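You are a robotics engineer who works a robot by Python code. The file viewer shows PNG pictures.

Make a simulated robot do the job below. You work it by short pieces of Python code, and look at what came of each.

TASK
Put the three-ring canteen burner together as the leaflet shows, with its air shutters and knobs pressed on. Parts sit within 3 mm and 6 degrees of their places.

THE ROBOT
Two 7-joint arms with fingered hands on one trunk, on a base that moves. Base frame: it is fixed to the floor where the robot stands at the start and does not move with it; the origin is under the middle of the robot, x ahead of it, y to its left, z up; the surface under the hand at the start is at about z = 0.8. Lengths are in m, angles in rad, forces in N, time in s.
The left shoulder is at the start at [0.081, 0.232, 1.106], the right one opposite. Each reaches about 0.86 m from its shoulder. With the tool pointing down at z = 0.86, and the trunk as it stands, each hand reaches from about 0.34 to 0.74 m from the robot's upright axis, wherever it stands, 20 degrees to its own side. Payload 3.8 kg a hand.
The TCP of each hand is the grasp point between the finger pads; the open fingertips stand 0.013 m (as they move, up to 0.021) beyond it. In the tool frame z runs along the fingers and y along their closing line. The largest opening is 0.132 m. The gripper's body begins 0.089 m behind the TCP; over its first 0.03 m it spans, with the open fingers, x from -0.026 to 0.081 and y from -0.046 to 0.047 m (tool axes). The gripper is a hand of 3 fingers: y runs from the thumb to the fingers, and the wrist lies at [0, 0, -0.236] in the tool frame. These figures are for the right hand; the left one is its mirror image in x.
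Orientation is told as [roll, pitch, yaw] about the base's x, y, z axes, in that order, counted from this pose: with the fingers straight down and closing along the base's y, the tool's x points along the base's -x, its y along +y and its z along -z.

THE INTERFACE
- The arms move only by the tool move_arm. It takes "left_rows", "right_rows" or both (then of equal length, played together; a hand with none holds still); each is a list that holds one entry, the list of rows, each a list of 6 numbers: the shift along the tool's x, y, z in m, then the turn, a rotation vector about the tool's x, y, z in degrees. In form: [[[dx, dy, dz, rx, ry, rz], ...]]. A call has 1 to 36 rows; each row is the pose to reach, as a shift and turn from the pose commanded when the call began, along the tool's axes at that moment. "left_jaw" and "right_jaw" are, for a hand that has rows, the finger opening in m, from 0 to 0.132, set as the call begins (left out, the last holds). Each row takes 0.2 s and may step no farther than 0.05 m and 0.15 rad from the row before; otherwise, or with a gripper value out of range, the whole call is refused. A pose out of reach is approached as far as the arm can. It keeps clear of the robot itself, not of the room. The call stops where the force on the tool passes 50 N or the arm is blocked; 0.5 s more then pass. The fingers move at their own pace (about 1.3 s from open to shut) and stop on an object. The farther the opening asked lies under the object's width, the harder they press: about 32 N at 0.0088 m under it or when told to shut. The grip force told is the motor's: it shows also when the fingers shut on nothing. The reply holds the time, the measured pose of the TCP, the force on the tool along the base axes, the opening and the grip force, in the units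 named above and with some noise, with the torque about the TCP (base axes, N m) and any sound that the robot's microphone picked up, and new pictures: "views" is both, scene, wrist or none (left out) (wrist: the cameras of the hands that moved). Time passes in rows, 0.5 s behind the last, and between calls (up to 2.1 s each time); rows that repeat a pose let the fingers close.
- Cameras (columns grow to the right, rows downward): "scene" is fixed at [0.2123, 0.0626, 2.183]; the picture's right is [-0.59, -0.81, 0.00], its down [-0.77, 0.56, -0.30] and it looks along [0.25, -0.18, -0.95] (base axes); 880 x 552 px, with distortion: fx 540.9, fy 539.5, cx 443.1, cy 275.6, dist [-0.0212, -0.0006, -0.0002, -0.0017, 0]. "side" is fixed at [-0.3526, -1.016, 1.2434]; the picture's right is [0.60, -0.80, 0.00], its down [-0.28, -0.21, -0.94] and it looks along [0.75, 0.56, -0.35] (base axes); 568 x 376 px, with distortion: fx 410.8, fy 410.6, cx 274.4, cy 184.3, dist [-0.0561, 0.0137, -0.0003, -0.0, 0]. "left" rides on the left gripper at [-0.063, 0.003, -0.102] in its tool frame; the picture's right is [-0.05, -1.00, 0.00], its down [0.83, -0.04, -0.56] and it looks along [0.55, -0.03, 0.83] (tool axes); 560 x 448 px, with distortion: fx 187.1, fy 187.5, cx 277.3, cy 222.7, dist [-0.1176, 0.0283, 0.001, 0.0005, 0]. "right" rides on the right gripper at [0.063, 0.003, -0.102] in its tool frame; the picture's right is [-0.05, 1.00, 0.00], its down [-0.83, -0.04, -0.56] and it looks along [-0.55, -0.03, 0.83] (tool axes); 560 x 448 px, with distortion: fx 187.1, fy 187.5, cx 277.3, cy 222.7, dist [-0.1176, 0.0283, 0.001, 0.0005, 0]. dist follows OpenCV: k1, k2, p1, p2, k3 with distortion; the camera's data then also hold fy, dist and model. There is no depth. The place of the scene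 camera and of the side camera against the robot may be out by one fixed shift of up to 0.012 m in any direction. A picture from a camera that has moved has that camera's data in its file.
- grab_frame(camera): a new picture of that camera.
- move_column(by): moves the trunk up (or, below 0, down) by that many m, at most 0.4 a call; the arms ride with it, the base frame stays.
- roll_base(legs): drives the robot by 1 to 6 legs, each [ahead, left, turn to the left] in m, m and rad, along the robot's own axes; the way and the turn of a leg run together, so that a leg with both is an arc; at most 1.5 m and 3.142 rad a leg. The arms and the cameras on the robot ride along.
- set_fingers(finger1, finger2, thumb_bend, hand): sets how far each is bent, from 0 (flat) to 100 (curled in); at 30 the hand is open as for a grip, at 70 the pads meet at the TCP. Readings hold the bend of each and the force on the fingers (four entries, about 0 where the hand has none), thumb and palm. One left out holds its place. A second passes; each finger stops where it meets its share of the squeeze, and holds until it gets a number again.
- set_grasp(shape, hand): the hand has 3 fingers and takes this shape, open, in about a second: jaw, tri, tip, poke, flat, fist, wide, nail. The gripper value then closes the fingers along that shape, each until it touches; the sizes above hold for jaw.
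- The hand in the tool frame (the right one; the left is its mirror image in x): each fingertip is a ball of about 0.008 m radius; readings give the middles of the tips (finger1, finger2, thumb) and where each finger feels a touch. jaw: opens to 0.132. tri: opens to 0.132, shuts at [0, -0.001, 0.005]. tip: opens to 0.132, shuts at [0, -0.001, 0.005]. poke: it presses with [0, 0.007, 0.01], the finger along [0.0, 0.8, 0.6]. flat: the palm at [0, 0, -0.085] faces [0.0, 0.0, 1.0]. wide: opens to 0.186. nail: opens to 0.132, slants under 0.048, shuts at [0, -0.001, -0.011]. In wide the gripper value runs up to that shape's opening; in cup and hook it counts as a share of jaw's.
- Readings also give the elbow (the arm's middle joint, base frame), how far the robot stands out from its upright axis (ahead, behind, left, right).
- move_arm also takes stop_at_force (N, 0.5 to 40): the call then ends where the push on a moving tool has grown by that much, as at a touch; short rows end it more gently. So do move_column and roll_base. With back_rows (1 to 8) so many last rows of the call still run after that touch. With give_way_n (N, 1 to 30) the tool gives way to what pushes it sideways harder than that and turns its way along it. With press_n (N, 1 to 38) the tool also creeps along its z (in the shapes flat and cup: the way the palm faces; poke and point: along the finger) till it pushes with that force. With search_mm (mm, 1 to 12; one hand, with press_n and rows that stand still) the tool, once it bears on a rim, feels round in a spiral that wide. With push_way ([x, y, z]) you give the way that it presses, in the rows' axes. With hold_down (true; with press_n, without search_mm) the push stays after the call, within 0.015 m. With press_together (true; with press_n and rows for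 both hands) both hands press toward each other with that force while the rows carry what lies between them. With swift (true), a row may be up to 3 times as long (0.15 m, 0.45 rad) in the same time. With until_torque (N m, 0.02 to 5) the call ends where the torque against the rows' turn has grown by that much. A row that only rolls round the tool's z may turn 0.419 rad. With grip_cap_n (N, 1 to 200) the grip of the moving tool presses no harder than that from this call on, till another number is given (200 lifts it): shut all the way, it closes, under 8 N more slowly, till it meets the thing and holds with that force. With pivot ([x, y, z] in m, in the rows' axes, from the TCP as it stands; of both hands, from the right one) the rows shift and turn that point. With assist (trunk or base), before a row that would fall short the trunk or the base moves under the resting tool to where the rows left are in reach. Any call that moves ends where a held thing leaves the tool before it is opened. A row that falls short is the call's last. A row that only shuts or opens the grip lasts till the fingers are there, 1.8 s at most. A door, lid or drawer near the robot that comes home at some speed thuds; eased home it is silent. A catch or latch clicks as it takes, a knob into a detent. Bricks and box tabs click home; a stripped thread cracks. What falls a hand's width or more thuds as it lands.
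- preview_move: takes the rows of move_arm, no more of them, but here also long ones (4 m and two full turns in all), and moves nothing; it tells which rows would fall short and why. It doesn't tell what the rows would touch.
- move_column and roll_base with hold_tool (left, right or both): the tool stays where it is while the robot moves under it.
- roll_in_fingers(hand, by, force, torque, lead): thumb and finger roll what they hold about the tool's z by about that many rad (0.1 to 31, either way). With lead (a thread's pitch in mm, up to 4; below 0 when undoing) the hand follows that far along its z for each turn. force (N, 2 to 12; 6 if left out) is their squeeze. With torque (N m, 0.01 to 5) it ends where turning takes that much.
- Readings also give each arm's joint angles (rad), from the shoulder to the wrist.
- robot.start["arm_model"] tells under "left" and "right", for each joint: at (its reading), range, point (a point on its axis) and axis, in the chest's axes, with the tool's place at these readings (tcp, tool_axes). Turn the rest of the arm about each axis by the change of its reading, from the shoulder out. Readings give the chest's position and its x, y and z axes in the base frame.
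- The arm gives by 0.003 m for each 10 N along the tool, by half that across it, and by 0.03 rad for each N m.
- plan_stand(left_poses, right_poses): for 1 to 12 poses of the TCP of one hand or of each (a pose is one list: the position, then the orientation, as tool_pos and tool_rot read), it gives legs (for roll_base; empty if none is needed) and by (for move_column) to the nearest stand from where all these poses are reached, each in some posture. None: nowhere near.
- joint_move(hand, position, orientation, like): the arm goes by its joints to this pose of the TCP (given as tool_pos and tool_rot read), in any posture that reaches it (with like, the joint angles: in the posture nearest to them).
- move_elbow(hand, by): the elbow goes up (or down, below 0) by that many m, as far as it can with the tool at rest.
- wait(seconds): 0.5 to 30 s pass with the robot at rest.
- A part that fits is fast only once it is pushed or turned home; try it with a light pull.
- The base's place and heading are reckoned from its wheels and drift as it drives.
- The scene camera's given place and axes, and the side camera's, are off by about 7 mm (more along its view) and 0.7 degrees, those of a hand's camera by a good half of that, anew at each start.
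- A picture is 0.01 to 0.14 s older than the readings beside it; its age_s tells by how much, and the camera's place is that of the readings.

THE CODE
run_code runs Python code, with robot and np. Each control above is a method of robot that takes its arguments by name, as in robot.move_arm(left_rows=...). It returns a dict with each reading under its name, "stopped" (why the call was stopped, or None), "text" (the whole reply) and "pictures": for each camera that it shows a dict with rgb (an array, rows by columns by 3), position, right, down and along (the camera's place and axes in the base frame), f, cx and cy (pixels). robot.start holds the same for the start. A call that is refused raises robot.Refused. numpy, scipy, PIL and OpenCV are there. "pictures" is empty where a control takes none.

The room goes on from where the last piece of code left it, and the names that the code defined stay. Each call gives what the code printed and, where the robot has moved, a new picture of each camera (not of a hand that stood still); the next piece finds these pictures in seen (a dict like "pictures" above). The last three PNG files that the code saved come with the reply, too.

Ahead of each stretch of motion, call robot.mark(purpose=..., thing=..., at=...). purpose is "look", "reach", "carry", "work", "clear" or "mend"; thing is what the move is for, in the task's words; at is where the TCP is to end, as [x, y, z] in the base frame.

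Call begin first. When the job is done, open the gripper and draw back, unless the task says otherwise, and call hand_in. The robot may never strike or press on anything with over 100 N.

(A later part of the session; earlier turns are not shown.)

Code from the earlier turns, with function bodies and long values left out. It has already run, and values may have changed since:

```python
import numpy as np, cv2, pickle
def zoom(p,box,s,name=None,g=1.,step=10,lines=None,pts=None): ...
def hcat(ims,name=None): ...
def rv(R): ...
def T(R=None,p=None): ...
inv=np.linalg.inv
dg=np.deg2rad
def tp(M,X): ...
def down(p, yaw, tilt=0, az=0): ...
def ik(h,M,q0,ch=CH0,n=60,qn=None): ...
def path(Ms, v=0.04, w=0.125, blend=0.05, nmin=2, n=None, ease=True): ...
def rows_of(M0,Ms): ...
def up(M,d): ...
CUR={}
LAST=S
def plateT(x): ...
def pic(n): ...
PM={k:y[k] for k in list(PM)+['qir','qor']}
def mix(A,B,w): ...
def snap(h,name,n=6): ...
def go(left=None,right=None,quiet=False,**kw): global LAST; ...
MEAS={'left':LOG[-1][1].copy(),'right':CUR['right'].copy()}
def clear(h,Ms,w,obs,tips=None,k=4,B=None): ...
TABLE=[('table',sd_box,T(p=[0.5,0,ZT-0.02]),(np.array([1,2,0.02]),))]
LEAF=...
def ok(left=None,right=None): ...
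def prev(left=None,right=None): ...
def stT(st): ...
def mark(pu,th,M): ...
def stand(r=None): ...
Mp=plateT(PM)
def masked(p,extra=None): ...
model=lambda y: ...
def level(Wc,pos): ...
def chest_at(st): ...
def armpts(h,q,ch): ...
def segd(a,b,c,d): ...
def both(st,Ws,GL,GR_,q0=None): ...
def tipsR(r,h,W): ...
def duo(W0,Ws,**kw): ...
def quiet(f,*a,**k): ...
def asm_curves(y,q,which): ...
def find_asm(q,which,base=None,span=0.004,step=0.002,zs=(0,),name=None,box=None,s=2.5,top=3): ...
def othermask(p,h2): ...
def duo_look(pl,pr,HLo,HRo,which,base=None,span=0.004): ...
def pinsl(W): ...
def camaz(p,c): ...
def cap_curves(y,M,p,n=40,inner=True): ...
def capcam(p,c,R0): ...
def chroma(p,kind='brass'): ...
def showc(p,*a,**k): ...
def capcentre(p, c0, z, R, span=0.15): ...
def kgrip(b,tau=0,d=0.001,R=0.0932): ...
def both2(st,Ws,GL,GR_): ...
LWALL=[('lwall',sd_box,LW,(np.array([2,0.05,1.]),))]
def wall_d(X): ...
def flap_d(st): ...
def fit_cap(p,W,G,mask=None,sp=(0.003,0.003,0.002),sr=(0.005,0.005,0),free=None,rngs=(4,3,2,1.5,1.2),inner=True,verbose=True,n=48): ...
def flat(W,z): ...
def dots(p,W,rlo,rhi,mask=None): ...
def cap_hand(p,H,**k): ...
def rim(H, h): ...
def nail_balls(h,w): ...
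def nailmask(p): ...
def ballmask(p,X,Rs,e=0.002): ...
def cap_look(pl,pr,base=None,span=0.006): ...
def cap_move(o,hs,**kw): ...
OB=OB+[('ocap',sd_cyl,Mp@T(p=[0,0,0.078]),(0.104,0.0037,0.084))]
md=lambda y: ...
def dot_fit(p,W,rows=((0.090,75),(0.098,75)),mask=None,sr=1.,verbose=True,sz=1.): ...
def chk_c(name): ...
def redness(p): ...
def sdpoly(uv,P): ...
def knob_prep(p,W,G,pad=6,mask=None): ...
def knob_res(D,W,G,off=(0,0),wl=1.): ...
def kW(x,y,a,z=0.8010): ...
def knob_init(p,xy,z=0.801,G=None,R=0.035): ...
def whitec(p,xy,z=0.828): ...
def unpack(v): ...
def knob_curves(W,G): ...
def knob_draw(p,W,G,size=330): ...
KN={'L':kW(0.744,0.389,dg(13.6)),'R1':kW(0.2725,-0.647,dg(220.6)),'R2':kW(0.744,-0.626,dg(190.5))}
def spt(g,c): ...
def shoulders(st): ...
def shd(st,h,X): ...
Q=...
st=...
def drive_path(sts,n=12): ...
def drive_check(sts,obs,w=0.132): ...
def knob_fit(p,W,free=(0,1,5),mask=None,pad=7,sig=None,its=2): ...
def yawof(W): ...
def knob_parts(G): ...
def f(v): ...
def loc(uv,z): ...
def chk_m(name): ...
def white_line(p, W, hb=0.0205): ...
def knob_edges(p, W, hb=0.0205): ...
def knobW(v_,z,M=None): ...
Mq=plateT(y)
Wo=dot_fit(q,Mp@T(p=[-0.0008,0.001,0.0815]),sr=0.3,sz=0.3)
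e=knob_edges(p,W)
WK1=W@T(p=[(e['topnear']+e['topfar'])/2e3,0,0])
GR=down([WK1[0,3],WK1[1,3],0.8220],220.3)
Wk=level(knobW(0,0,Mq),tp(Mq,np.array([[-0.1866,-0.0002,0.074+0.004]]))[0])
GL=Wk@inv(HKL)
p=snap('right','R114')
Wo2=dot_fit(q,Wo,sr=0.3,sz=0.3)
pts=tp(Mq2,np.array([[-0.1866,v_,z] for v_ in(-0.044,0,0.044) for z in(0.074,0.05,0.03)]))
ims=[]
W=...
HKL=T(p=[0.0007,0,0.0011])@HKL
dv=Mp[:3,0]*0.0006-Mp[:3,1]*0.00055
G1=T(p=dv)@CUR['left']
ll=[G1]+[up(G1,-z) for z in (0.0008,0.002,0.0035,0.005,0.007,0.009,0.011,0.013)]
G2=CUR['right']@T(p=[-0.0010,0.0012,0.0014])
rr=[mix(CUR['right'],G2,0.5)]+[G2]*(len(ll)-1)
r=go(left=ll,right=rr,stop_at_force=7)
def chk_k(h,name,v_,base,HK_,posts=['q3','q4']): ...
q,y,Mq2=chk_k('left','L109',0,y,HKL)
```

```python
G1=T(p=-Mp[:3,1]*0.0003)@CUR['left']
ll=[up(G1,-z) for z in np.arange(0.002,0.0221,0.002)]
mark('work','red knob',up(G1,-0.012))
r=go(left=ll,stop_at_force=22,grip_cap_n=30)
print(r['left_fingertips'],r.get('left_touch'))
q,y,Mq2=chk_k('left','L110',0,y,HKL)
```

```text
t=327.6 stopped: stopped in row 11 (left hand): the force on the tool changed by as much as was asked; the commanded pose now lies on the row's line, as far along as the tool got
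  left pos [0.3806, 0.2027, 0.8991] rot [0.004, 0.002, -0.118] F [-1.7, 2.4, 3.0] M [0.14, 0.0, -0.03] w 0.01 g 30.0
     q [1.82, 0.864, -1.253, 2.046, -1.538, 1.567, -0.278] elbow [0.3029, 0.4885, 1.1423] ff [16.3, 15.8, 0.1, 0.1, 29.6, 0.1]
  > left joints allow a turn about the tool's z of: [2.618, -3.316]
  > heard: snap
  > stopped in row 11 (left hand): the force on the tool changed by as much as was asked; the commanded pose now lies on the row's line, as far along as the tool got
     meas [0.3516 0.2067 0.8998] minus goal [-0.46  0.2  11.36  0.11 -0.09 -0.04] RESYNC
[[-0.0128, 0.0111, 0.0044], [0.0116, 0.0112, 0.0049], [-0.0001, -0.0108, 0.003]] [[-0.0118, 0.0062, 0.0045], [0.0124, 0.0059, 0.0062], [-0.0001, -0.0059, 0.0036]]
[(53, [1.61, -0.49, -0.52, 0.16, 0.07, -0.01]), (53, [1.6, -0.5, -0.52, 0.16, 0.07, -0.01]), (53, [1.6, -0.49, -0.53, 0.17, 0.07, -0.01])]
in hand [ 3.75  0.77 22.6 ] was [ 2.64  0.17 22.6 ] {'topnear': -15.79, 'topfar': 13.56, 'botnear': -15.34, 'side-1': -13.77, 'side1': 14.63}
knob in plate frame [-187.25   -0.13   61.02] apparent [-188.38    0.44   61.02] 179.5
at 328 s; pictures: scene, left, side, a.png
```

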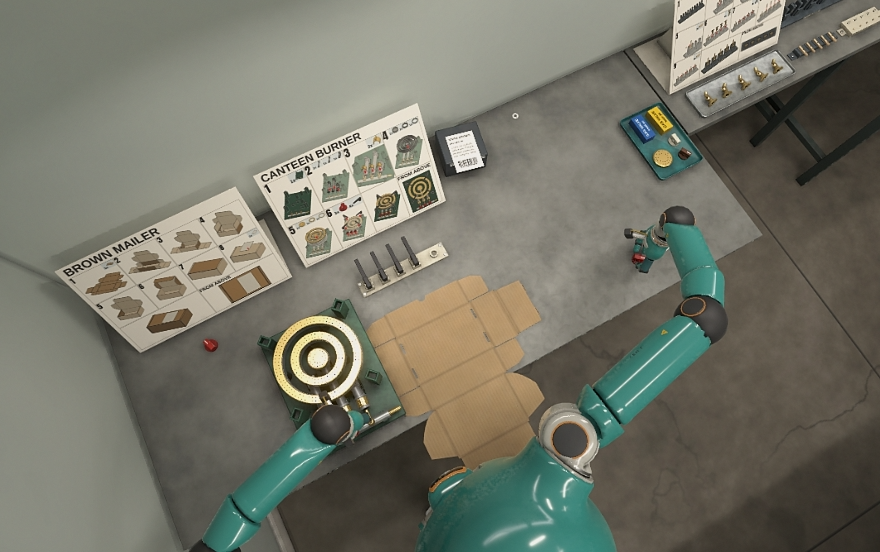

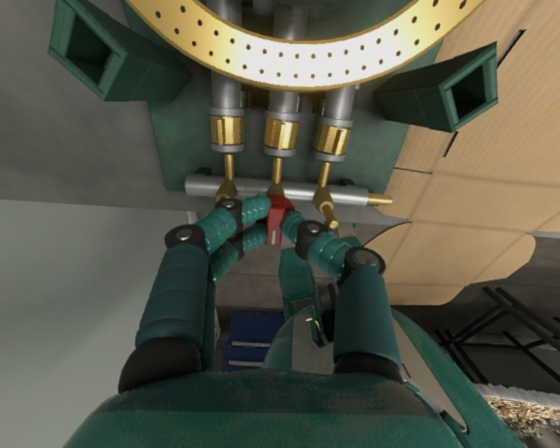

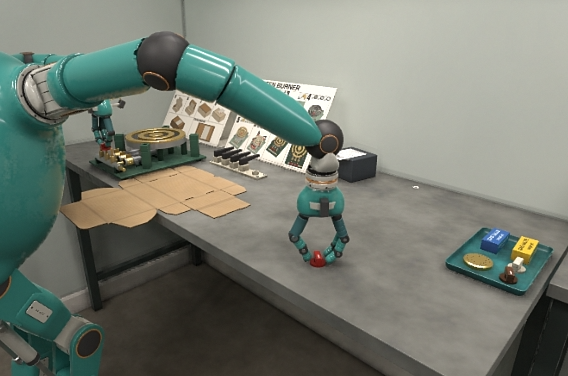

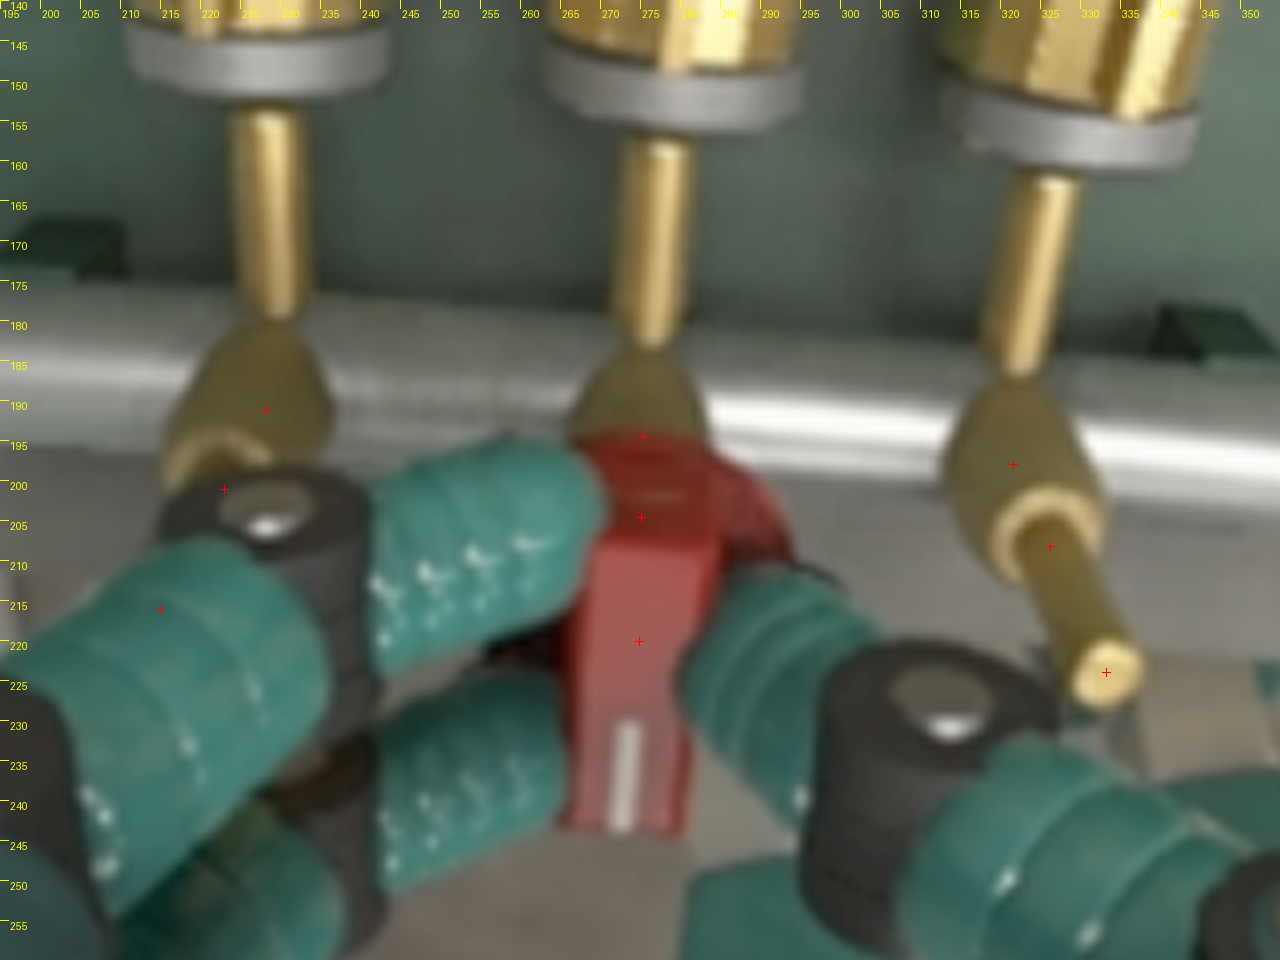

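```python
p=snap('right','R115')
zb=p['tool'][2,3]-(MEAS['right'][2,3]-0.800)
W=white_line(p,kW(WK1[0,3]+0.001,WK1[1,3],dg(yawof(WK1)),zb)); H_=inv(p['tool'])@W; print('right knob in tool',(H_[:3,3]*1e3).round(2),knob_edges(p,W))
assert abs(H_[0,3])<0.002 and abs(H_[1,3])<0.002
mark('reach','red knob',CUR['right'])
r=go(left=[CUR['left']]*3,right=[CUR['right']]*3,left_jaw=0.022,right_jaw=0.0,grip_cap_n=20)
print(r['right_fingertips'],r.get('right_touch'),r['left_fingertips'],r.get('left_touch'))
p=snap('right','R116'); W=white_line(p,W); HKR=inv(p['tool'])@W; print('right knob in tool',(HKR[:3,3]*1e3).round(2),np.degrees(np.arctan2(HKR[1,0],HKR[0,0])).round(2),knob_edges(p,W))
q=snap('left','L111')
hcat([zoom(q,(215,165,335,255),7,g=0.8),zoom(p,(215,165,335,255),7,g=0.8)],'a.png')
```

```text
right knob in tool [ 0.89 -0.03 19.7 ] {'topnear': -14.22, 'topfar': 14.73, 'botnear': -15.9, 'side-1': -15.53, 'side1': 13.98}
t=329.6 stopped: None
  left pos [0.3807, 0.2027, 0.8992] rot [0.004, 0.002, -0.118] F [0.3, 0.4, 0.1] M [0.01, 0.01, -0.02] w 0.0213 g 0.1
     q [1.82, 0.866, -1.253, 2.047, -1.538, 1.566, -0.278] elbow [0.3029, 0.489, 1.1357] ff [0.0, 0.1, 0.0, 0.0, 0.1, 0.1]
  right pos [0.3007, -0.6508, 0.8193] rot [-0.002, -0.001, -2.432] F [0.2, 0.5, 0.3] M [-0.01, 0.03, 0.01] w 0.0089 g 19.7
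     q [1.955, 2.159, -2.435, 1.15, -0.918, 1.03, -3.018] elbow [0.1227, -0.4568, 1.1951] ff [9.0, 9.0, 0.0, 0.0, 18.7, 0.0]
  > left joints allow a turn about the tool's z of: [2.618, -3.316]
  > right joints allow a turn about the tool's z of: [6.109, 0.0]
     meas [0.3517 0.2067 0.8999] minus goal [ 0.09 -0.    0.1  -0.    0.    0.  ] 
     meas [ 0.2716 -0.6465  0.8196] minus goal [-0.06 -0.14 -0.1   0.01  0.01 -0.01] 
[[0.0118, 0.0117, 0.0042], [-0.0123, 0.0115, 0.0053], [-0.0001, -0.0113, 0.0024]] [[0.0123, 0.008, 0.0048], [-0.0115, 0.0059, 0.005], [-0.0001, -0.0056, 0.0045]] [[-0.0118, 0.0188, 0.005], [0.0116, 0.0193, 0.005], [0.0, -0.0207, 0.0039]] None
right knob in tool [ 0.38  0.27 19.7 ] -177.96 {'topnear': -14.92, 'topfar': 14.29, 'botnear': -16.36, 'side-1': -16.73, 'side1': 15.8}
at 330 s; pictures: scene, right, left, side, a.png
```

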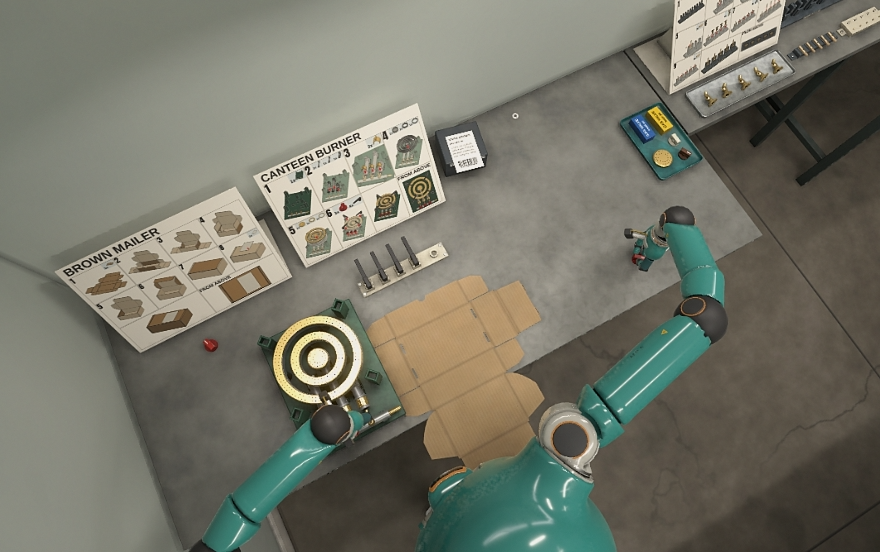

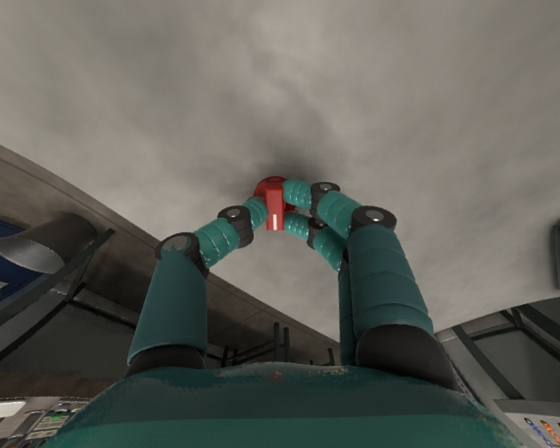

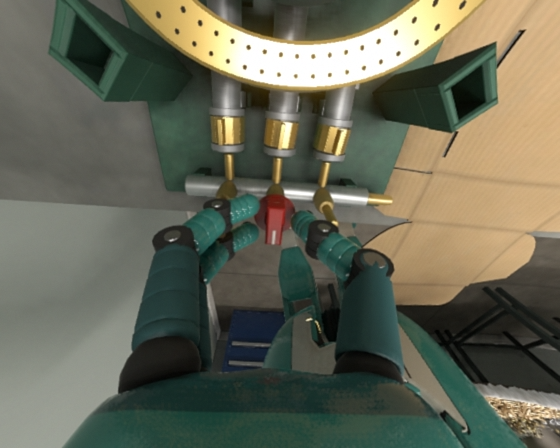

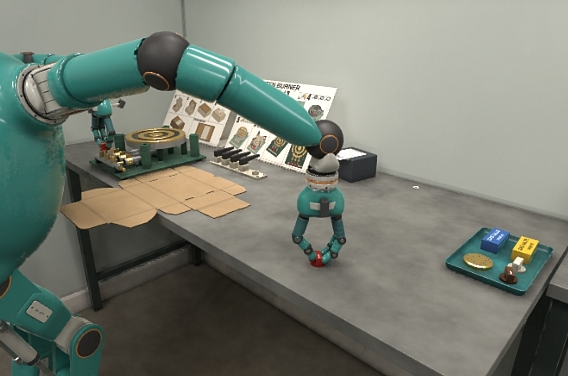

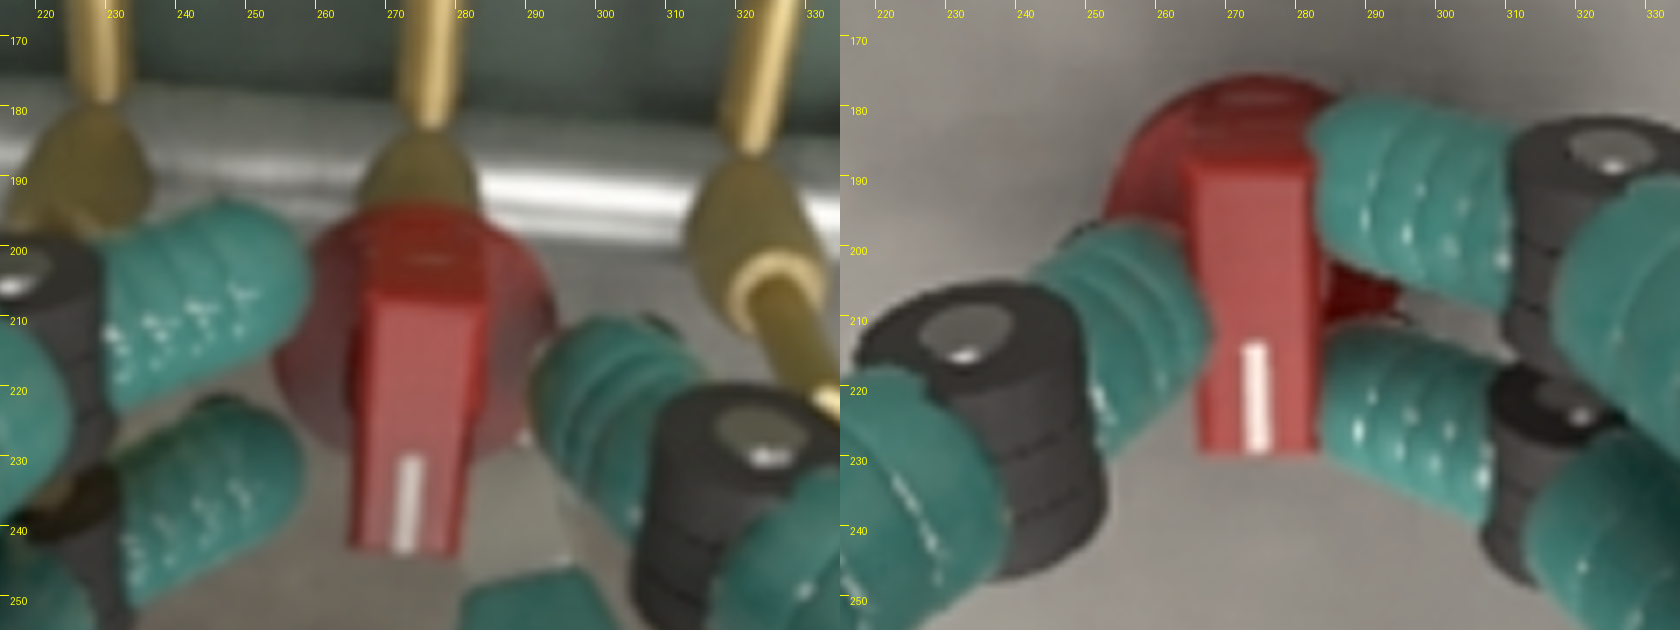

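```python
HKR=HKR@T(p=[-0.0003,0,0])
def elb_wall(st,q_):
    a=armpts('left',q_,chest_at(st)); ax=(a[2]-a[0])/np.linalg.norm(a[2]-a[0]); c=a[0]+ax*((a[1]-a[0])@ax); n=np.cross([0,0,1],ax); n/=np.linalg.norm(n); eh=c+n*np.linalg.norm(a[1]-c)
    return wall_d(eh)-0.055
def simq(h,Ms,st,q0=None):
    q_=np.array(LAST[h+'_joint angles']) if q0 is None else q0; ch=chest_at(st); E=[];Wd=[]
    for M in Ms:
        q_,e,_=ik(h,M,q_,ch,n=60); E.append(e)
        if h=='left': Wd.append(elb_wall(st,q_))
    return q_,round(max(E)*1e3,1),(round(min(Wd),3) if Wd else None)
KL=KN['L']
for S2 in ([0.06,0.215,-4],[0.05,0.20,-4],[0.07,0.22,-4]):
  print(S2,flap_d(S2),[round(shd(S2,'right',X),3) for X in ([0.625,-0.158,0.86],Q['q2'],Q['q3'])],round(shd(S2,'left',[0.744,0.389,0.822]),3))
  for psi,psi2 in((13.6,-188.6),(13.6,171.4),(193.6,-8.6)):
    G=down([0.744,0.389,0.82],psi); st_=tp(Mp,np.array([[-0.187,0.044,0.096]]))[0]
    q0=simq('left',[down([0.744,0.389,0.9],a) for a in np.linspace(0,psi,10)]+[G],S2)
    Ms=[down(np.array([0.744,0.389,0.9])*(1-t)**2+2*t*(1-t)*np.array([0.56,0.17,1.0])+t*t*(st_+[0,0,0.05]),psi+(psi2-psi)*t) for t in np.linspace(0,1,20)]+[down(st_,psi2)]
    q1_=simq('left',Ms,S2,q0[0])
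    print('  ',psi,psi2,clear('left',[G,up(G,0.05),up(G,0.1)],0.026,LEAF+LWALL),q0[0][[3,6]].round(2),q0[1:],q1_[0].round(2),q1_[1:])
```

```text
[0.06, 0.215, -4] 0.022 [np.float64(0.524), np.float64(0.588), np.float64(0.344)] 0.598
   13.6 -188.6 [('leaf', 37.8), ('lwall', 187.6)] [ 0.7  -0.87] (np.float64(0.1), np.float64(0.112)) [ 1.76  0.81 -1.13  2.39 -1.51  1.67 -2.83] (np.float64(0.1), np.float64(0.083))
   13.6 171.4 [('leaf', 37.8), ('lwall', 187.6)] [ 0.7  -0.87] (np.float64(0.1), np.float64(0.112)) [ 2.94  0.58 -2.34  2.38 -0.89  0.48  2.98] (np.float64(0.1), np.float64(0.08))
   193.6 -8.6 [('leaf', 34.8), ('lwall', 187.7)] [0.7  2.27] (np.float64(0.1), np.float64(0.112)) [ 1.77  0.81 -1.13  2.39 -1.51  1.66  0.31] (np.float64(0.1), np.float64(0.083))
[0.05, 0.2, -4] 0.016 [np.float64(0.53), np.float64(0.604), np.float64(0.359)] 0.607
   13.6 -188.6 [('leaf', 37.8), ('lwall', 187.6)] [ 0.57 -0.96] (np.float64(0.1), np.float64(0.137)) [ 1.75  0.87 -1.12  2.4  -1.51  1.66 -2.89] (np.float64(0.1), np.float64(0.079))
   13.6 171.4 [('leaf', 37.8), ('lwall', 187.6)] [ 0.57 -0.96] (np.float64(0.1), np.float64(0.137)) [ 2.91  0.65 -2.37  2.39 -0.96  0.51  2.98] (np.float64(0.1), np.float64(0.077))
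   193.6 -8.6 [('leaf', 34.8), ('lwall', 187.7)] [0.58 2.18] (np.float64(0.1), np.float64(0.137)) [ 1.75  0.87 -1.12  2.4  -1.51  1.66  0.26] (np.float64(0.1), np.float64(0.079))
[0.07, 0.22, -4] 0.02 [np.float64(0.515), np.float64(0.577), np.float64(0.332)] 0.589
   13.6 -188.6 [('leaf', 37.8), ('lwall', 187.6)] [ 0.81 -0.81] (np.float64(0.0), np.float64(0.094)) [ 1.77  0.77 -1.13  2.4  -1.51  1.67 -2.78] (np.float64(0.1), np.float64(0.078))
   13.6 171.4 [('leaf', 37.8), ('lwall', 187.6)] [ 0.81 -0.81] (np.float64(0.0), np.float64(0.094)) [ 2.95  0.56 -2.33  2.38 -0.86  0.46  2.98] (np.float64(2.7), np.float64(0.078))
   193.6 -8.6 [('leaf', 34.8), ('lwall', 187.7)] [0.81 2.34] (np.float64(0.0), np.float64(0.094)) [ 1.78  0.78 -1.14  2.4  -1.51  1.66  0.36] (np.float64(0.1), np.float64(0.078))
at 330 s; pictures: none, as the robot has not moved
```

```python
S2=[0.06,0.215,-4]
Bk=stT(stand())@inv(stT(S2))
TL=Bk@down([0.728,0.39,0.90],193.6); psiT=193.6+stand()[2]+4
L0=CUR['left']; R0=CUR['right']
def yawline(P,a0,a1,n,bl=0.05,ease=True):
    Ms=path([down(p_,0) for p_ in P],n=n,blend=bl); t=np.linspace(0,1,n+1)[1:]; s=np.clip((t-0.1)/0.82,0,1); s=s*s*(3-2*s)*0.35+s*0.65
    return [down(M[:3,3],a0+(a1-a0)*k) for M,k in zip(Ms,s)]
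n=36
ll=[up(L0,0.004),up(L0,0.014),up(L0,0.03)]+yawline([L0[:3,3]+[0,0,0.03],[0.37,0.225,0.965],[0.50,0.36,0.96],TL[:3,3]],-6.4,-6.4+(psiT+6.4)*0.93,n-3)
print(psiT,TL[:3,3].round(3))
Wk=knobW(-0.044,0.074+0.008); GR=Wk@inv(HKR)
rr=path([R0,up(R0,0.035),down([0.32,-0.52,0.90],213),down([0.39,-0.2,0.955],195),down([0.35,0.10,0.96],175),up(GR,0.025),GR],n=n)
st=[np.linalg.norm(rv((inv(a)@b)[:3,:3])) for a,b in zip([L0]+ll[:-1],ll)]; print(max(st))
print(clear('left',ll[2:],0.022,OB+LEAF),clear('right',rr[3:],0.01,OB+TABLE),min(np.linalg.norm(a[:3,3]-b[:3,3]) for a,b in zip(ll,rr)),simq('left',ll,stand()))
```

```text
Traceback (most recent call last):
  File "code297", line 9, in <module>
    ll=[up(L0,0.004),up(L0,0.014),up(L0,0.03)]+yawline([L0[:3,3]+[0,0,0.03],[0.37,0.225,0.965],[0.50,0.36,0.96],TL[:3,3]],-6.4,-6.4+(psiT+6.4)*0.93,n-3)
                                               ~~~~~~~^^^^^^^^^^^^^^^^^^^^^^^^^^^^^^^^^^^^^^^^^^^^^^^^^^^^^^^^^^^^^^^^^^^^^^^^^^^^^^^^^^^^^^^^^^^^^^^^^^
  File "code297", line 6, in yawline
    Ms=path([down(p_,0) for p_ in P],n=n,blend=bl); t=np.linspace(0,1,n+1)[1:]; s=np.clip((t-0.1)/0.82,0,1); s=s*s*(3-2*s)*0.35+s*0.65
             ~~~~^^^^^^
ValueError: matmul: Input operand 1 has a mismatch in its core dimension 0, with gufunc signature (n?,k),(k,m?)->(n?,m?) (size 4 is different from 3)
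at 330 s; pictures: none, as the robot has not moved
```

```python
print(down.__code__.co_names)
R0=np.diag([-1.,1.,-1.])
print(down([0,0,0],55).round(3))
# which globals do the helpers use? (to avoid overwriting them)
import types
G_=set()
def names(c):
    G_.update(c.co_names)
    for k in c.co_consts:
        if isinstance(k,types.CodeType): names(k)
for k,f_ in list(globals().items()):
    if isinstance(f_,types.FunctionType) and f_.__globals__ is globals(): names(f_.__code__)
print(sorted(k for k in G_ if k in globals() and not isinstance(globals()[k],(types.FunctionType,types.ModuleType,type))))
```

```text
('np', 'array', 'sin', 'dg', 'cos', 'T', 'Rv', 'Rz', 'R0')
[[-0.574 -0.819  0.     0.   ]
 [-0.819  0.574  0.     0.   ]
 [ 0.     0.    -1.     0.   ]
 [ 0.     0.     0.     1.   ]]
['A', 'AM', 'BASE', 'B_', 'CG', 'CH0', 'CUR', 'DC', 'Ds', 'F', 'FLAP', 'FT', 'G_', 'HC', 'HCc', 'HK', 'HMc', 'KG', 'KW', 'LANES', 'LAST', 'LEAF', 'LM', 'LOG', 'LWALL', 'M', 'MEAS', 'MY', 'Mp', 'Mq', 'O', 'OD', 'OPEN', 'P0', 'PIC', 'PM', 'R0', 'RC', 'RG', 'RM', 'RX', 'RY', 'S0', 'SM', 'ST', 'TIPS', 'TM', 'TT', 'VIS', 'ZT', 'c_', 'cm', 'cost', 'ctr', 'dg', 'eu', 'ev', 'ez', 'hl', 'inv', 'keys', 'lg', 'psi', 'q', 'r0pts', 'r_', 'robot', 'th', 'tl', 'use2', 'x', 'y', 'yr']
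at 330 s; pictures: none, as the robot has not moved
```

```python
import dis
def gl(c):
    s={i.argval for i in dis.get_instructions(c) if i.opname in('LOAD_GLOBAL','LOAD_NAME')}
    for k in c.co_consts:
        if isinstance(k,types.CodeType): s|=gl(k)
    return s
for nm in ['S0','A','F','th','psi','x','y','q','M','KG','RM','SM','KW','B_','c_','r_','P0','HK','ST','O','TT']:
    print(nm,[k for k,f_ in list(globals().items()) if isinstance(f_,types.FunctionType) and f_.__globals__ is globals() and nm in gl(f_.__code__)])
Lc=CUR['left']; Rcur=CUR['right']
n=36
ll=[up(Lc,0.004),up(Lc,0.014),up(Lc,0.03)]+yawline([Lc[:3,3]+[0,0,0.03],[0.37,0.225,0.965],[0.50,0.36,0.96],TL[:3,3]],-6.4,psiT,n-3)
print(psiT,TL[:3,3].round(3))
Wk=knobW(-0.044,0.074+0.008); GR=Wk@inv(HKR)
rr=path([Rcur,up(Rcur,0.035),down([0.32,-0.52,0.90],213),down([0.39,-0.2,0.955],195),down([0.35,0.10,0.96],175),up(GR,0.025),GR],n=n)
stp=[np.linalg.norm(rv((inv(a)@b)[:3,:3])) for a,b in zip([Lc]+ll[:-1],ll)]; print(np.round(stp,3))
print(clear('left',ll[2:],0.022,OB+LEAF),clear('right',rr[3:],0.01,OB+TABLE),min(np.linalg.norm(a[:3,3]-b[:3,3]) for a,b in zip(ll,rr)),simq('left',ll,stand()))
```

```text
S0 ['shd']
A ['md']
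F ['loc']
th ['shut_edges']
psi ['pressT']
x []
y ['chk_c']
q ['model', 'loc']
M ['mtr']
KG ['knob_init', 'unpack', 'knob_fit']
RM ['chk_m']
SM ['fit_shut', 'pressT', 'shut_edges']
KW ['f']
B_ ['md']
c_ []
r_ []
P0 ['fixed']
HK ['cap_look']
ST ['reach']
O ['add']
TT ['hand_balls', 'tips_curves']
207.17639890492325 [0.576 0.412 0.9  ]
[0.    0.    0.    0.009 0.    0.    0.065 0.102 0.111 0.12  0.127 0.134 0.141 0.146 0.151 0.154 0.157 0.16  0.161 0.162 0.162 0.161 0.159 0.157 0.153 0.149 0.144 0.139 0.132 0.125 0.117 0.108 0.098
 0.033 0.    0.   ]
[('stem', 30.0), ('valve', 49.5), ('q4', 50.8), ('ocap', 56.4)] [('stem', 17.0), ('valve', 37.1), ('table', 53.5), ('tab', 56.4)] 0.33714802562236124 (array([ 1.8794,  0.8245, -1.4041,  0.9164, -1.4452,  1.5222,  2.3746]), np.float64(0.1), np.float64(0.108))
at 330 s; pictures: none, as the robot has not moved
```

```python
def ramp(n,k0=3,k1=3):
    w=np.ones(n); w[:k0]=np.arange(1,k0+1)/(k0+1); w[n-k1:]=np.arange(k1,0,-1)/(k1+1); return np.cumsum(w)/w.sum()
def yawline(P,a0,a1,n,bl=0.05,hold=0):
    Ms=path([down(p_,0) for p_ in P],n=n,blend=bl); s=np.r_[ramp(n-hold),np.ones(hold)]
    return [down(M_[:3,3],a0+(a1-a0)*k) for M_,k in zip(Ms,s)]
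ll=[up(Lc,0.004),up(Lc,0.014),up(Lc,0.03)]+yawline([Lc[:3,3]+[0,0,0.03],[0.37,0.225,0.965],[0.50,0.36,0.96],TL[:3,3]],-8.5,psiT,n-3)
stp=[np.linalg.norm(rv((inv(a)@b)[:3,:3])) for a,b in zip([Lc]+ll[:-1],ll)]; print(np.round(stp,3).max(),np.round(stp[:6],3))
ok(ll,rr)
mark('carry','red knob',GR)
r=go(left=ll,right=rr)
p,y,Mq2=chk_k('right','R117',-0.044,dict(PM),HKR)
```

```text
0.125 [0.    0.    0.    0.005 0.063 0.094]
left hand would fall short: row 30, 31, 32, 33, 34, 35, 36 (row 30: joint 7 at its end (1 is at the shoulder); short by 0.002 m and 1.257 rad; another posture of the arm reaches the last pose; with assist the robot looks for a place from which the rows are in reach)
Traceback (most recent call last):
  File "code300", line 8, in <module>
    ok(ll,rr)
    ~~^^^^^^^
  File "code29", line 3, in ok
    t=prev(left,right); assert 'every row is in reach' in t and 'fall short' not in t, 'not in reach'
                               ^^^^^^^^^^^^^^^^^^^^^^^^^^^^^^^^^^^^^^^^^^^^^^^^^^^^^^
AssertionError: not in reach
at 330 s; pictures: scene, side
```

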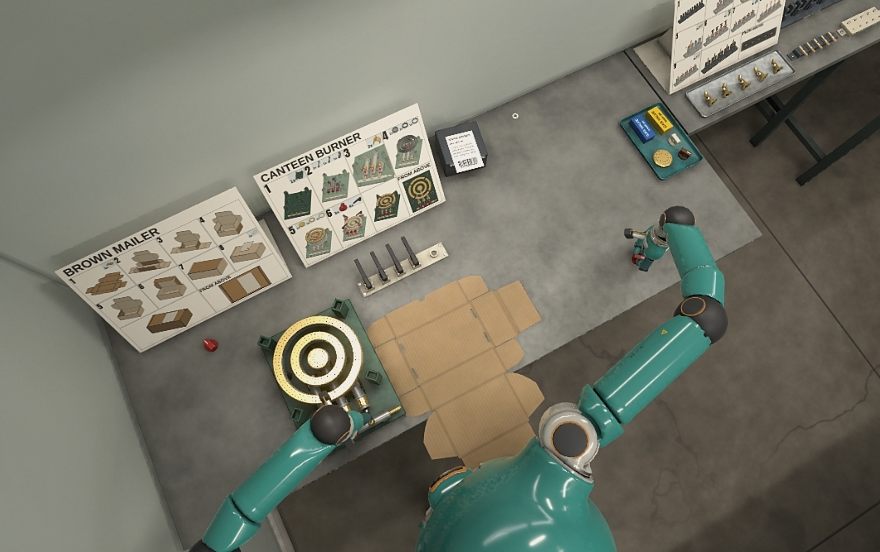

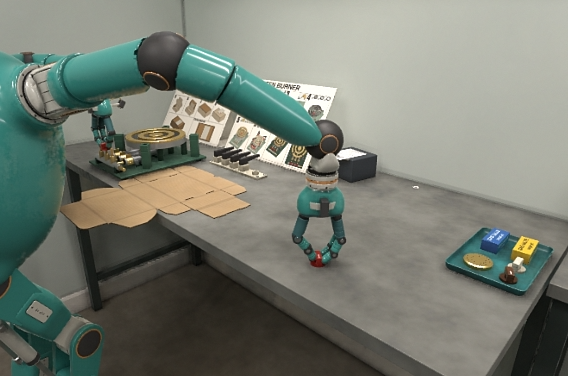

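```python
print(rows_of(Lc,ll[:2]))
_rows_old=rows_of
def rows_of(M0_,Ms):
    out=_rows_old(M0_,Ms); L_=out[0] if isinstance(out[0][0],list) else out
    pv=np.zeros(3)
    for row in L_:
        w=np.array(row[3:]); a=np.linalg.norm(w)
        if a>1e-6:
            alt=w*(1-360/a)
            if np.linalg.norm(alt-pv)<np.linalg.norm(w-pv): w=alt
        row[3:]=[float(k) for k in w]; pv=w
    return out
print(np.round(np.array(rows_of(Lc,ll)).reshape(-1,6)[26:],2))
t=prev(ll,rr)
```

```text
[[5.192814525767364e-06, 1.356151536296979e-05, -0.003999973639910448, 8.47449714909798e-18, 2.174951915347004e-18, -3.241538220438851e-16], [1.817485084015802e-05, 4.746530377053304e-05, -0.013999907739686512, 8.47449714909798e-18, 2.174951915347004e-18, -3.241538220438851e-16]]
[[  -0.14    0.18   -0.05    0.15    0.25 -160.12]
 [  -0.15    0.19   -0.04    0.14    0.27 -167.3 ]
 [  -0.16    0.19   -0.04    0.13    0.29 -174.49]
 [  -0.16    0.2    -0.03    0.11    0.31 -181.68]
 [  -0.17    0.21   -0.02    0.1     0.33 -188.87]
 [  -0.18    0.21   -0.02    0.08    0.35 -196.06]
 [  -0.18    0.22   -0.01    0.06    0.37 -203.25]
 [  -0.19    0.22   -0.01    0.05    0.39 -208.64]
 [  -0.2     0.23   -0.      0.03    0.4  -212.24]
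 [  -0.2     0.23    0.      0.03    0.41 -214.03]]
every row is in reach
at 330 s; pictures: scene, side
```

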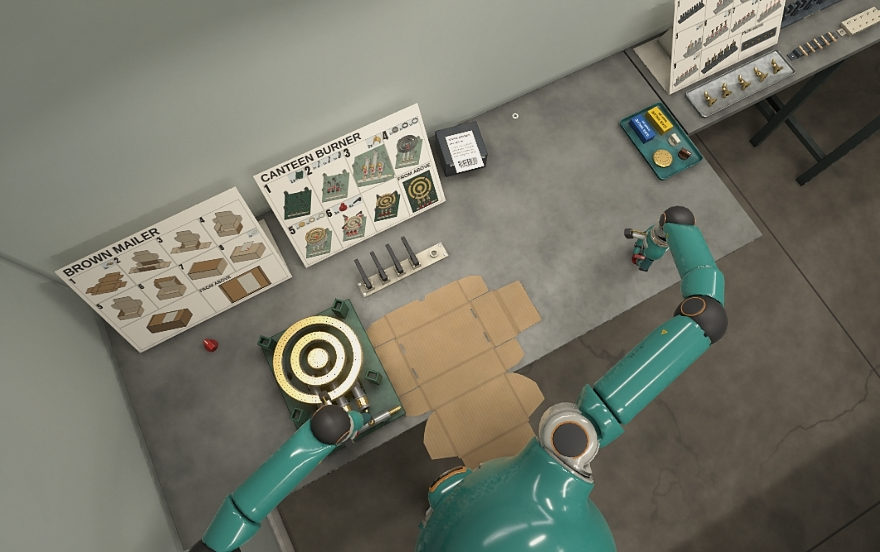

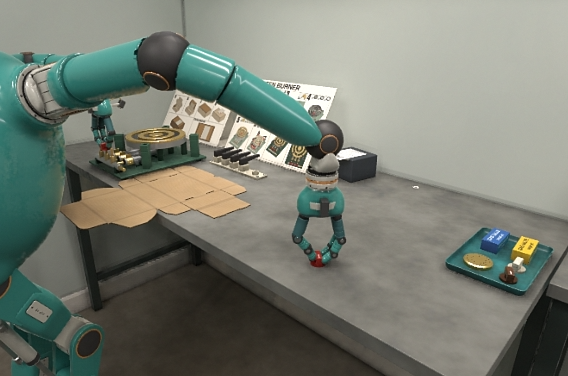

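```python
mark('carry','red knob',GR)
r=go(left=ll,right=rr)
p,y,Mq2=chk_k('right','R117',-0.044,dict(PM),HKR)
```

```text
t=337.2 stopped: None
  left pos [0.6041, 0.4089, 0.8973] rot [0.001, -0.01, -2.668] F [0.7, -0.9, 0.9] M [-0.01, 0.01, -0.04] w 0.0213 g 0.0
     q [1.873, 0.819, -1.395, 0.902, -1.449, 1.529, 2.365] elbow [0.3141, 0.4753, 1.1442] ff [0.1, 0.0, 0.0, 0.1, 0.0, 0.0]
  right pos [0.3698, 0.1599, 0.9193] rot [-0.005, -0.003, 3.029] F [-0.6, -0.4, -0.2] M [-0.03, -0.03, -0.02] w 0.0089 g 20.0
     q [2.1, 0.695, -1.466, 1.946, -1.391, 1.386, 0.389] elbow [0.4209, -0.1311, 1.2007] ff [8.8, 8.8, 0.0, 0.0, 18.7, 0.0]
  > left joints allow a turn about the tool's z of: [5.236, -0.524]
  > right joints allow a turn about the tool's z of: [3.491, -3.316]
     meas [0.5756 0.4121 0.8974] minus goal [-0.13  0.04 -2.58 -0.29  0.35 -0.04] 
     meas [0.3407 0.1647 0.9189] minus goal [ 0.44 -0.12  0.76  0.18  0.17  0.05] 
[(34, [1.51, -0.05, 0.37, -0.21, -0.1, 0.07]), (33, [1.54, 0.38, 1.79, -0.06, -0.12, -0.1]), (25, [1.77, -0.57, 1.09, -0.14, 0.07, 0.5])]
in hand [ 1.    0.35 19.7 ] was [ 0.68  0.28 19.7 ] {'topnear': -14.69, 'topfar': 14.8, 'botnear': -18.08, 'side-1': -15.32, 'side1': 16.25}
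knob in plate frame [-188.38  -44.21   81.91] apparent [-188.06  -44.26   81.91] -179.8
at 337 s; pictures: scene, right, left, side, a.png
```

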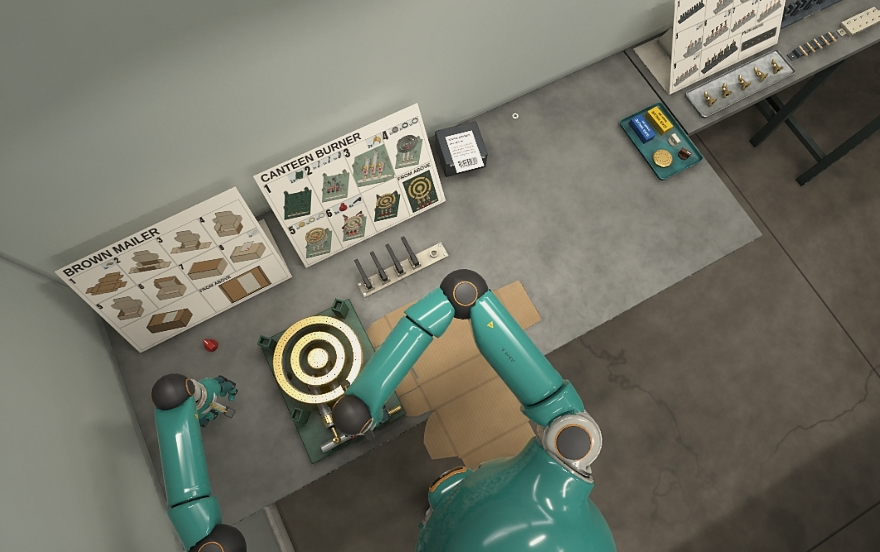

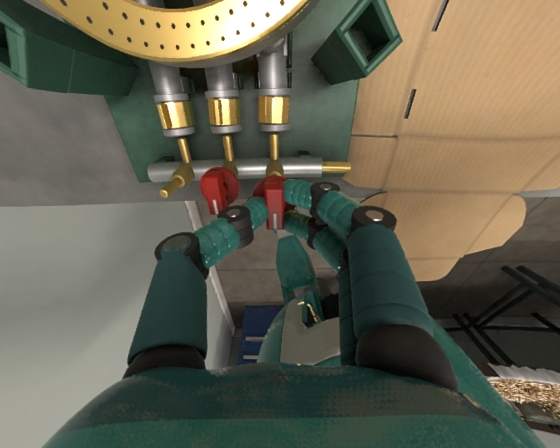

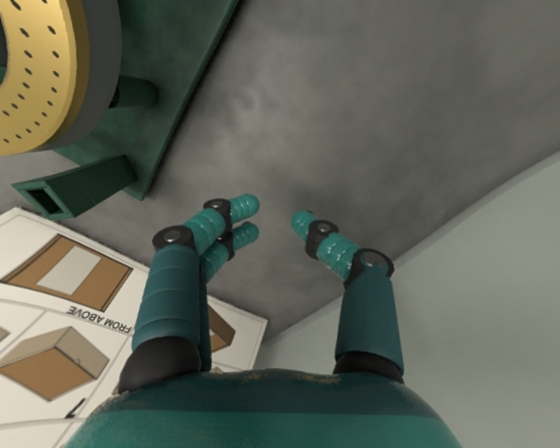

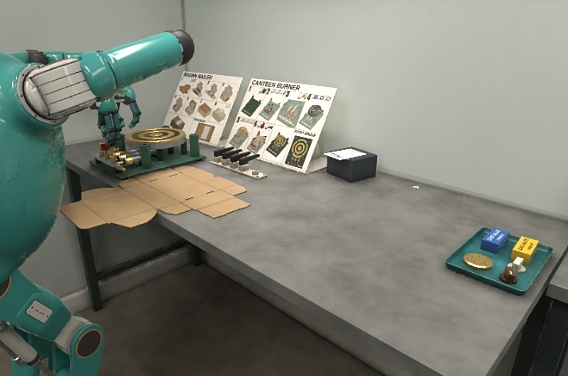

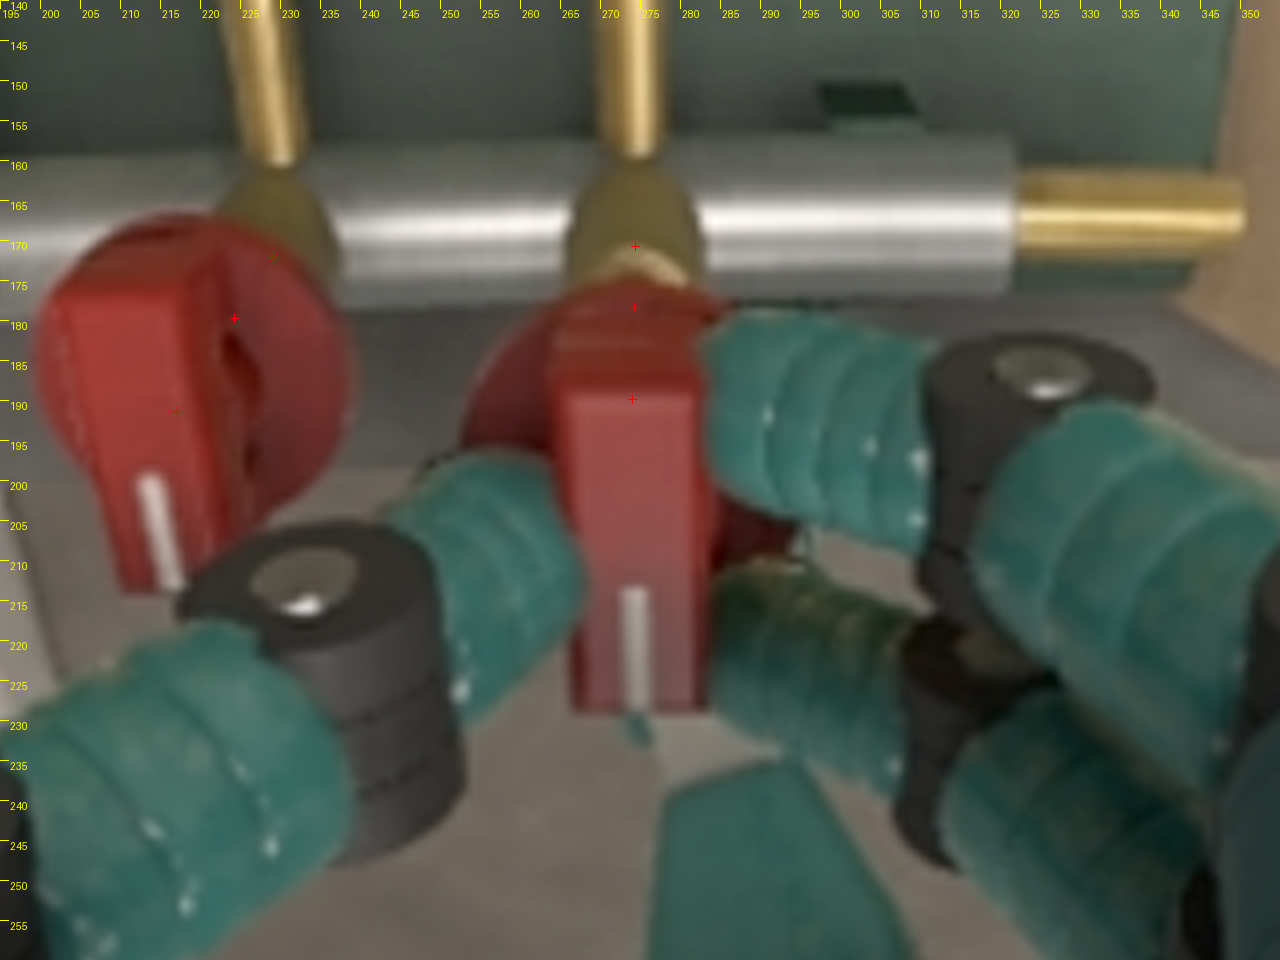

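```python
Wo=dot_fit(p,Mp@T(p=[0.0005,0.001,0.0815]),sr=0.3,sz=0.3); print('ocap in plate frame',(tp(inv(Mq2),Wo[:3,3][None])[0]*1e3).round(2))
for n_,M_ in(('L107',Mq),):
    W_=dot_fit(pic(n_),Mp@T(p=[0.001,0.001,0.079]),sr=0.3,sz=0.3); print(n_,(tp(inv(M_),W_[:3,3][None])[0]*1e3).round(2))
for z in (0.0615,0.0630):
    W=white_line(p,knobW(0,z,Mq2)); print('seated knob',z,(tp(inv(Mq2),W[:3,3][None])[0]*1e3).round(2),round(yawof(inv(Mq2)@W),1),knob_edges(p,W))
pts=tp(Mq2,np.array([[-0.1866,vv,z] for vv in(-0.044,0,0.044) for z in(0.074,0.05,0.03)]))
zoom(p,(150,150,240,215),14,name='a.png',g=0.8,step=5,pts=pts)
```

```text
dots 21 median px 0.03
ocap in plate frame [-1.26  0.97 81.61]
dots 46 median px 0.06
L107 [-1.07  0.97 80.9 ]
seated knob 0.0615 [-187.27    1.09   61.5 ] 179.7 {'topnear': -15.45, 'topfar': 16.3, 'botnear': -15.86, 'side-1': -15.91, 'side1': 17.8}
seated knob 0.063 [-186.51    0.51   63.  ] 179.7 {'topnear': -15.24, 'topfar': 16.23, 'botnear': -15.98, 'side-1': -15.8, 'side1': 17.52}
at 337 s; pictures: a.png
```

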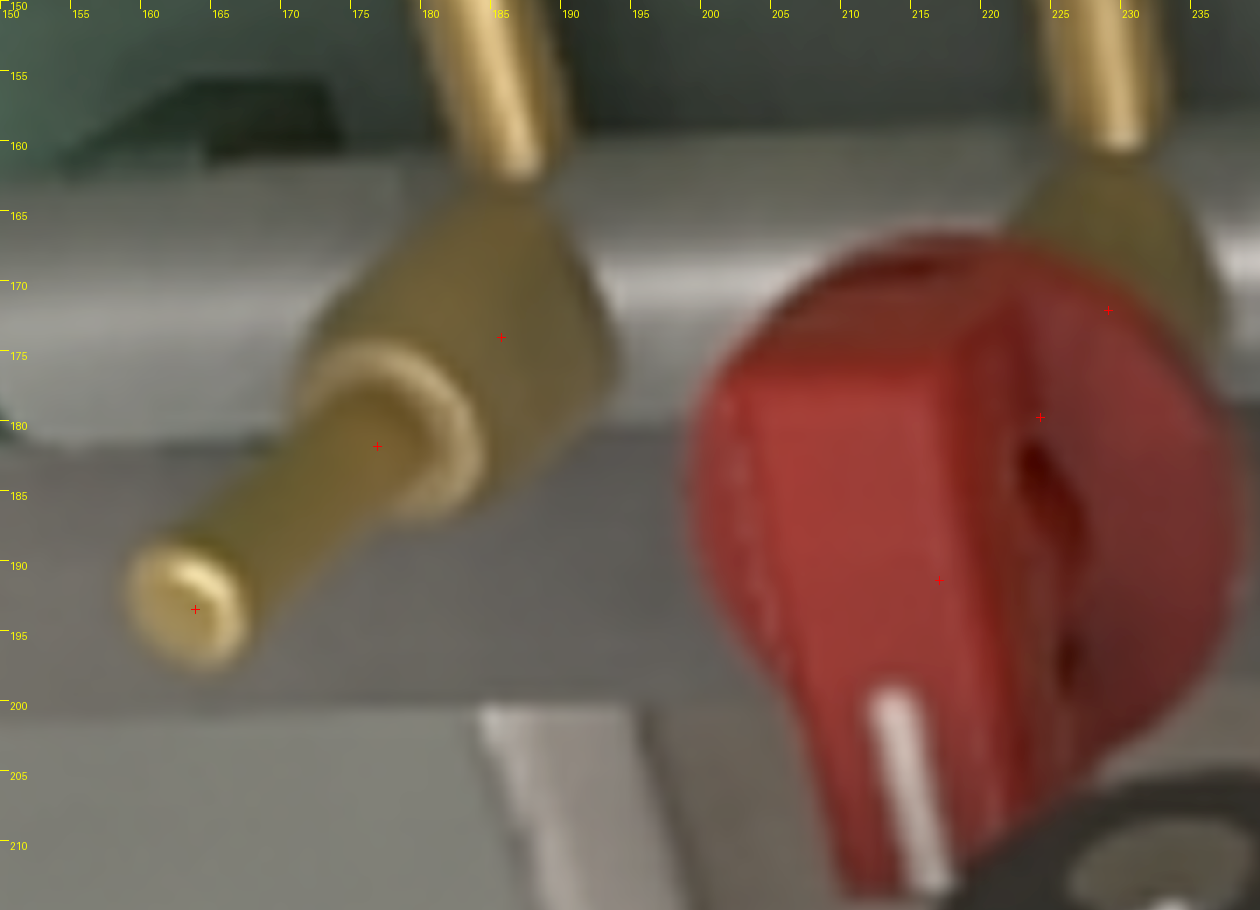

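```python
HKR=T(p=[0.0002,0,0])@HKR
G1=T(p=Mp[:3,0]*0.0012+[0,0,-0.0070])@CUR['right']
r=go(right=[mix(CUR['right'],G1,a) for a in(0.35,0.75,1)],stop_at_force=6)
p,y,Mq2=chk_k('right','R118',-0.044,y,HKR)
W=white_line(p,knobW(0,0.063,Mq2)); print('seated knob',(tp(inv(Mq2),W[:3,3][None])[0]*1e3).round(2))
Wo=dot_fit(p,Wo,sr=0.3,sz=0.3); print('ocap in plate frame',(tp(inv(Mq2),Wo[:3,3][None])[0]*1e3).round(2))
```

```text
t=338.2 stopped: None
  right pos [0.3707, 0.1599, 0.9125] rot [-0.007, -0.001, 3.031] F [-1.1, 0.8, 0.2] M [0.02, 0.0, 0.01] w 0.0089 g 20.0
     q [2.087, 0.693, -1.475, 1.944, -1.407, 1.377, 0.387] elbow [0.426, -0.1317, 1.1958] ff [8.8, 8.8, 0.1, 0.0, 18.6, 0.0]
  > right joints allow a turn about the tool's z of: [2.618, -3.316]
     meas [0.3425 0.1639 0.9118] minus goal [ 1.04 -0.73  0.72  0.29  0.05  0.15] 
[(32, [1.13, -0.14, 0.1, -0.41, -0.21, 0.04]), (32, [1.05, 1.11, 2.46, -0.17, -0.28, -0.0]), (23, [1.51, -0.57, 0.81, -0.34, -0.09, 0.49])]
in hand [ 0.99  0.34 19.7 ] was [ 0.88  0.28 19.7 ] {'topnear': -14.72, 'topfar': 14.78, 'botnear': -14.91, 'side-1': -15.32, 'side1': 16.25}
knob in plate frame [-186.43  -44.38   75.47] apparent [-186.32  -44.43   75.47] -179.8
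seated knob [-186.47    0.61   63.  ]
dots 20 median px 0.02
ocap in plate frame [-1.13  1.02 80.75]
at 338 s; pictures: scene, right, side, a.png
```

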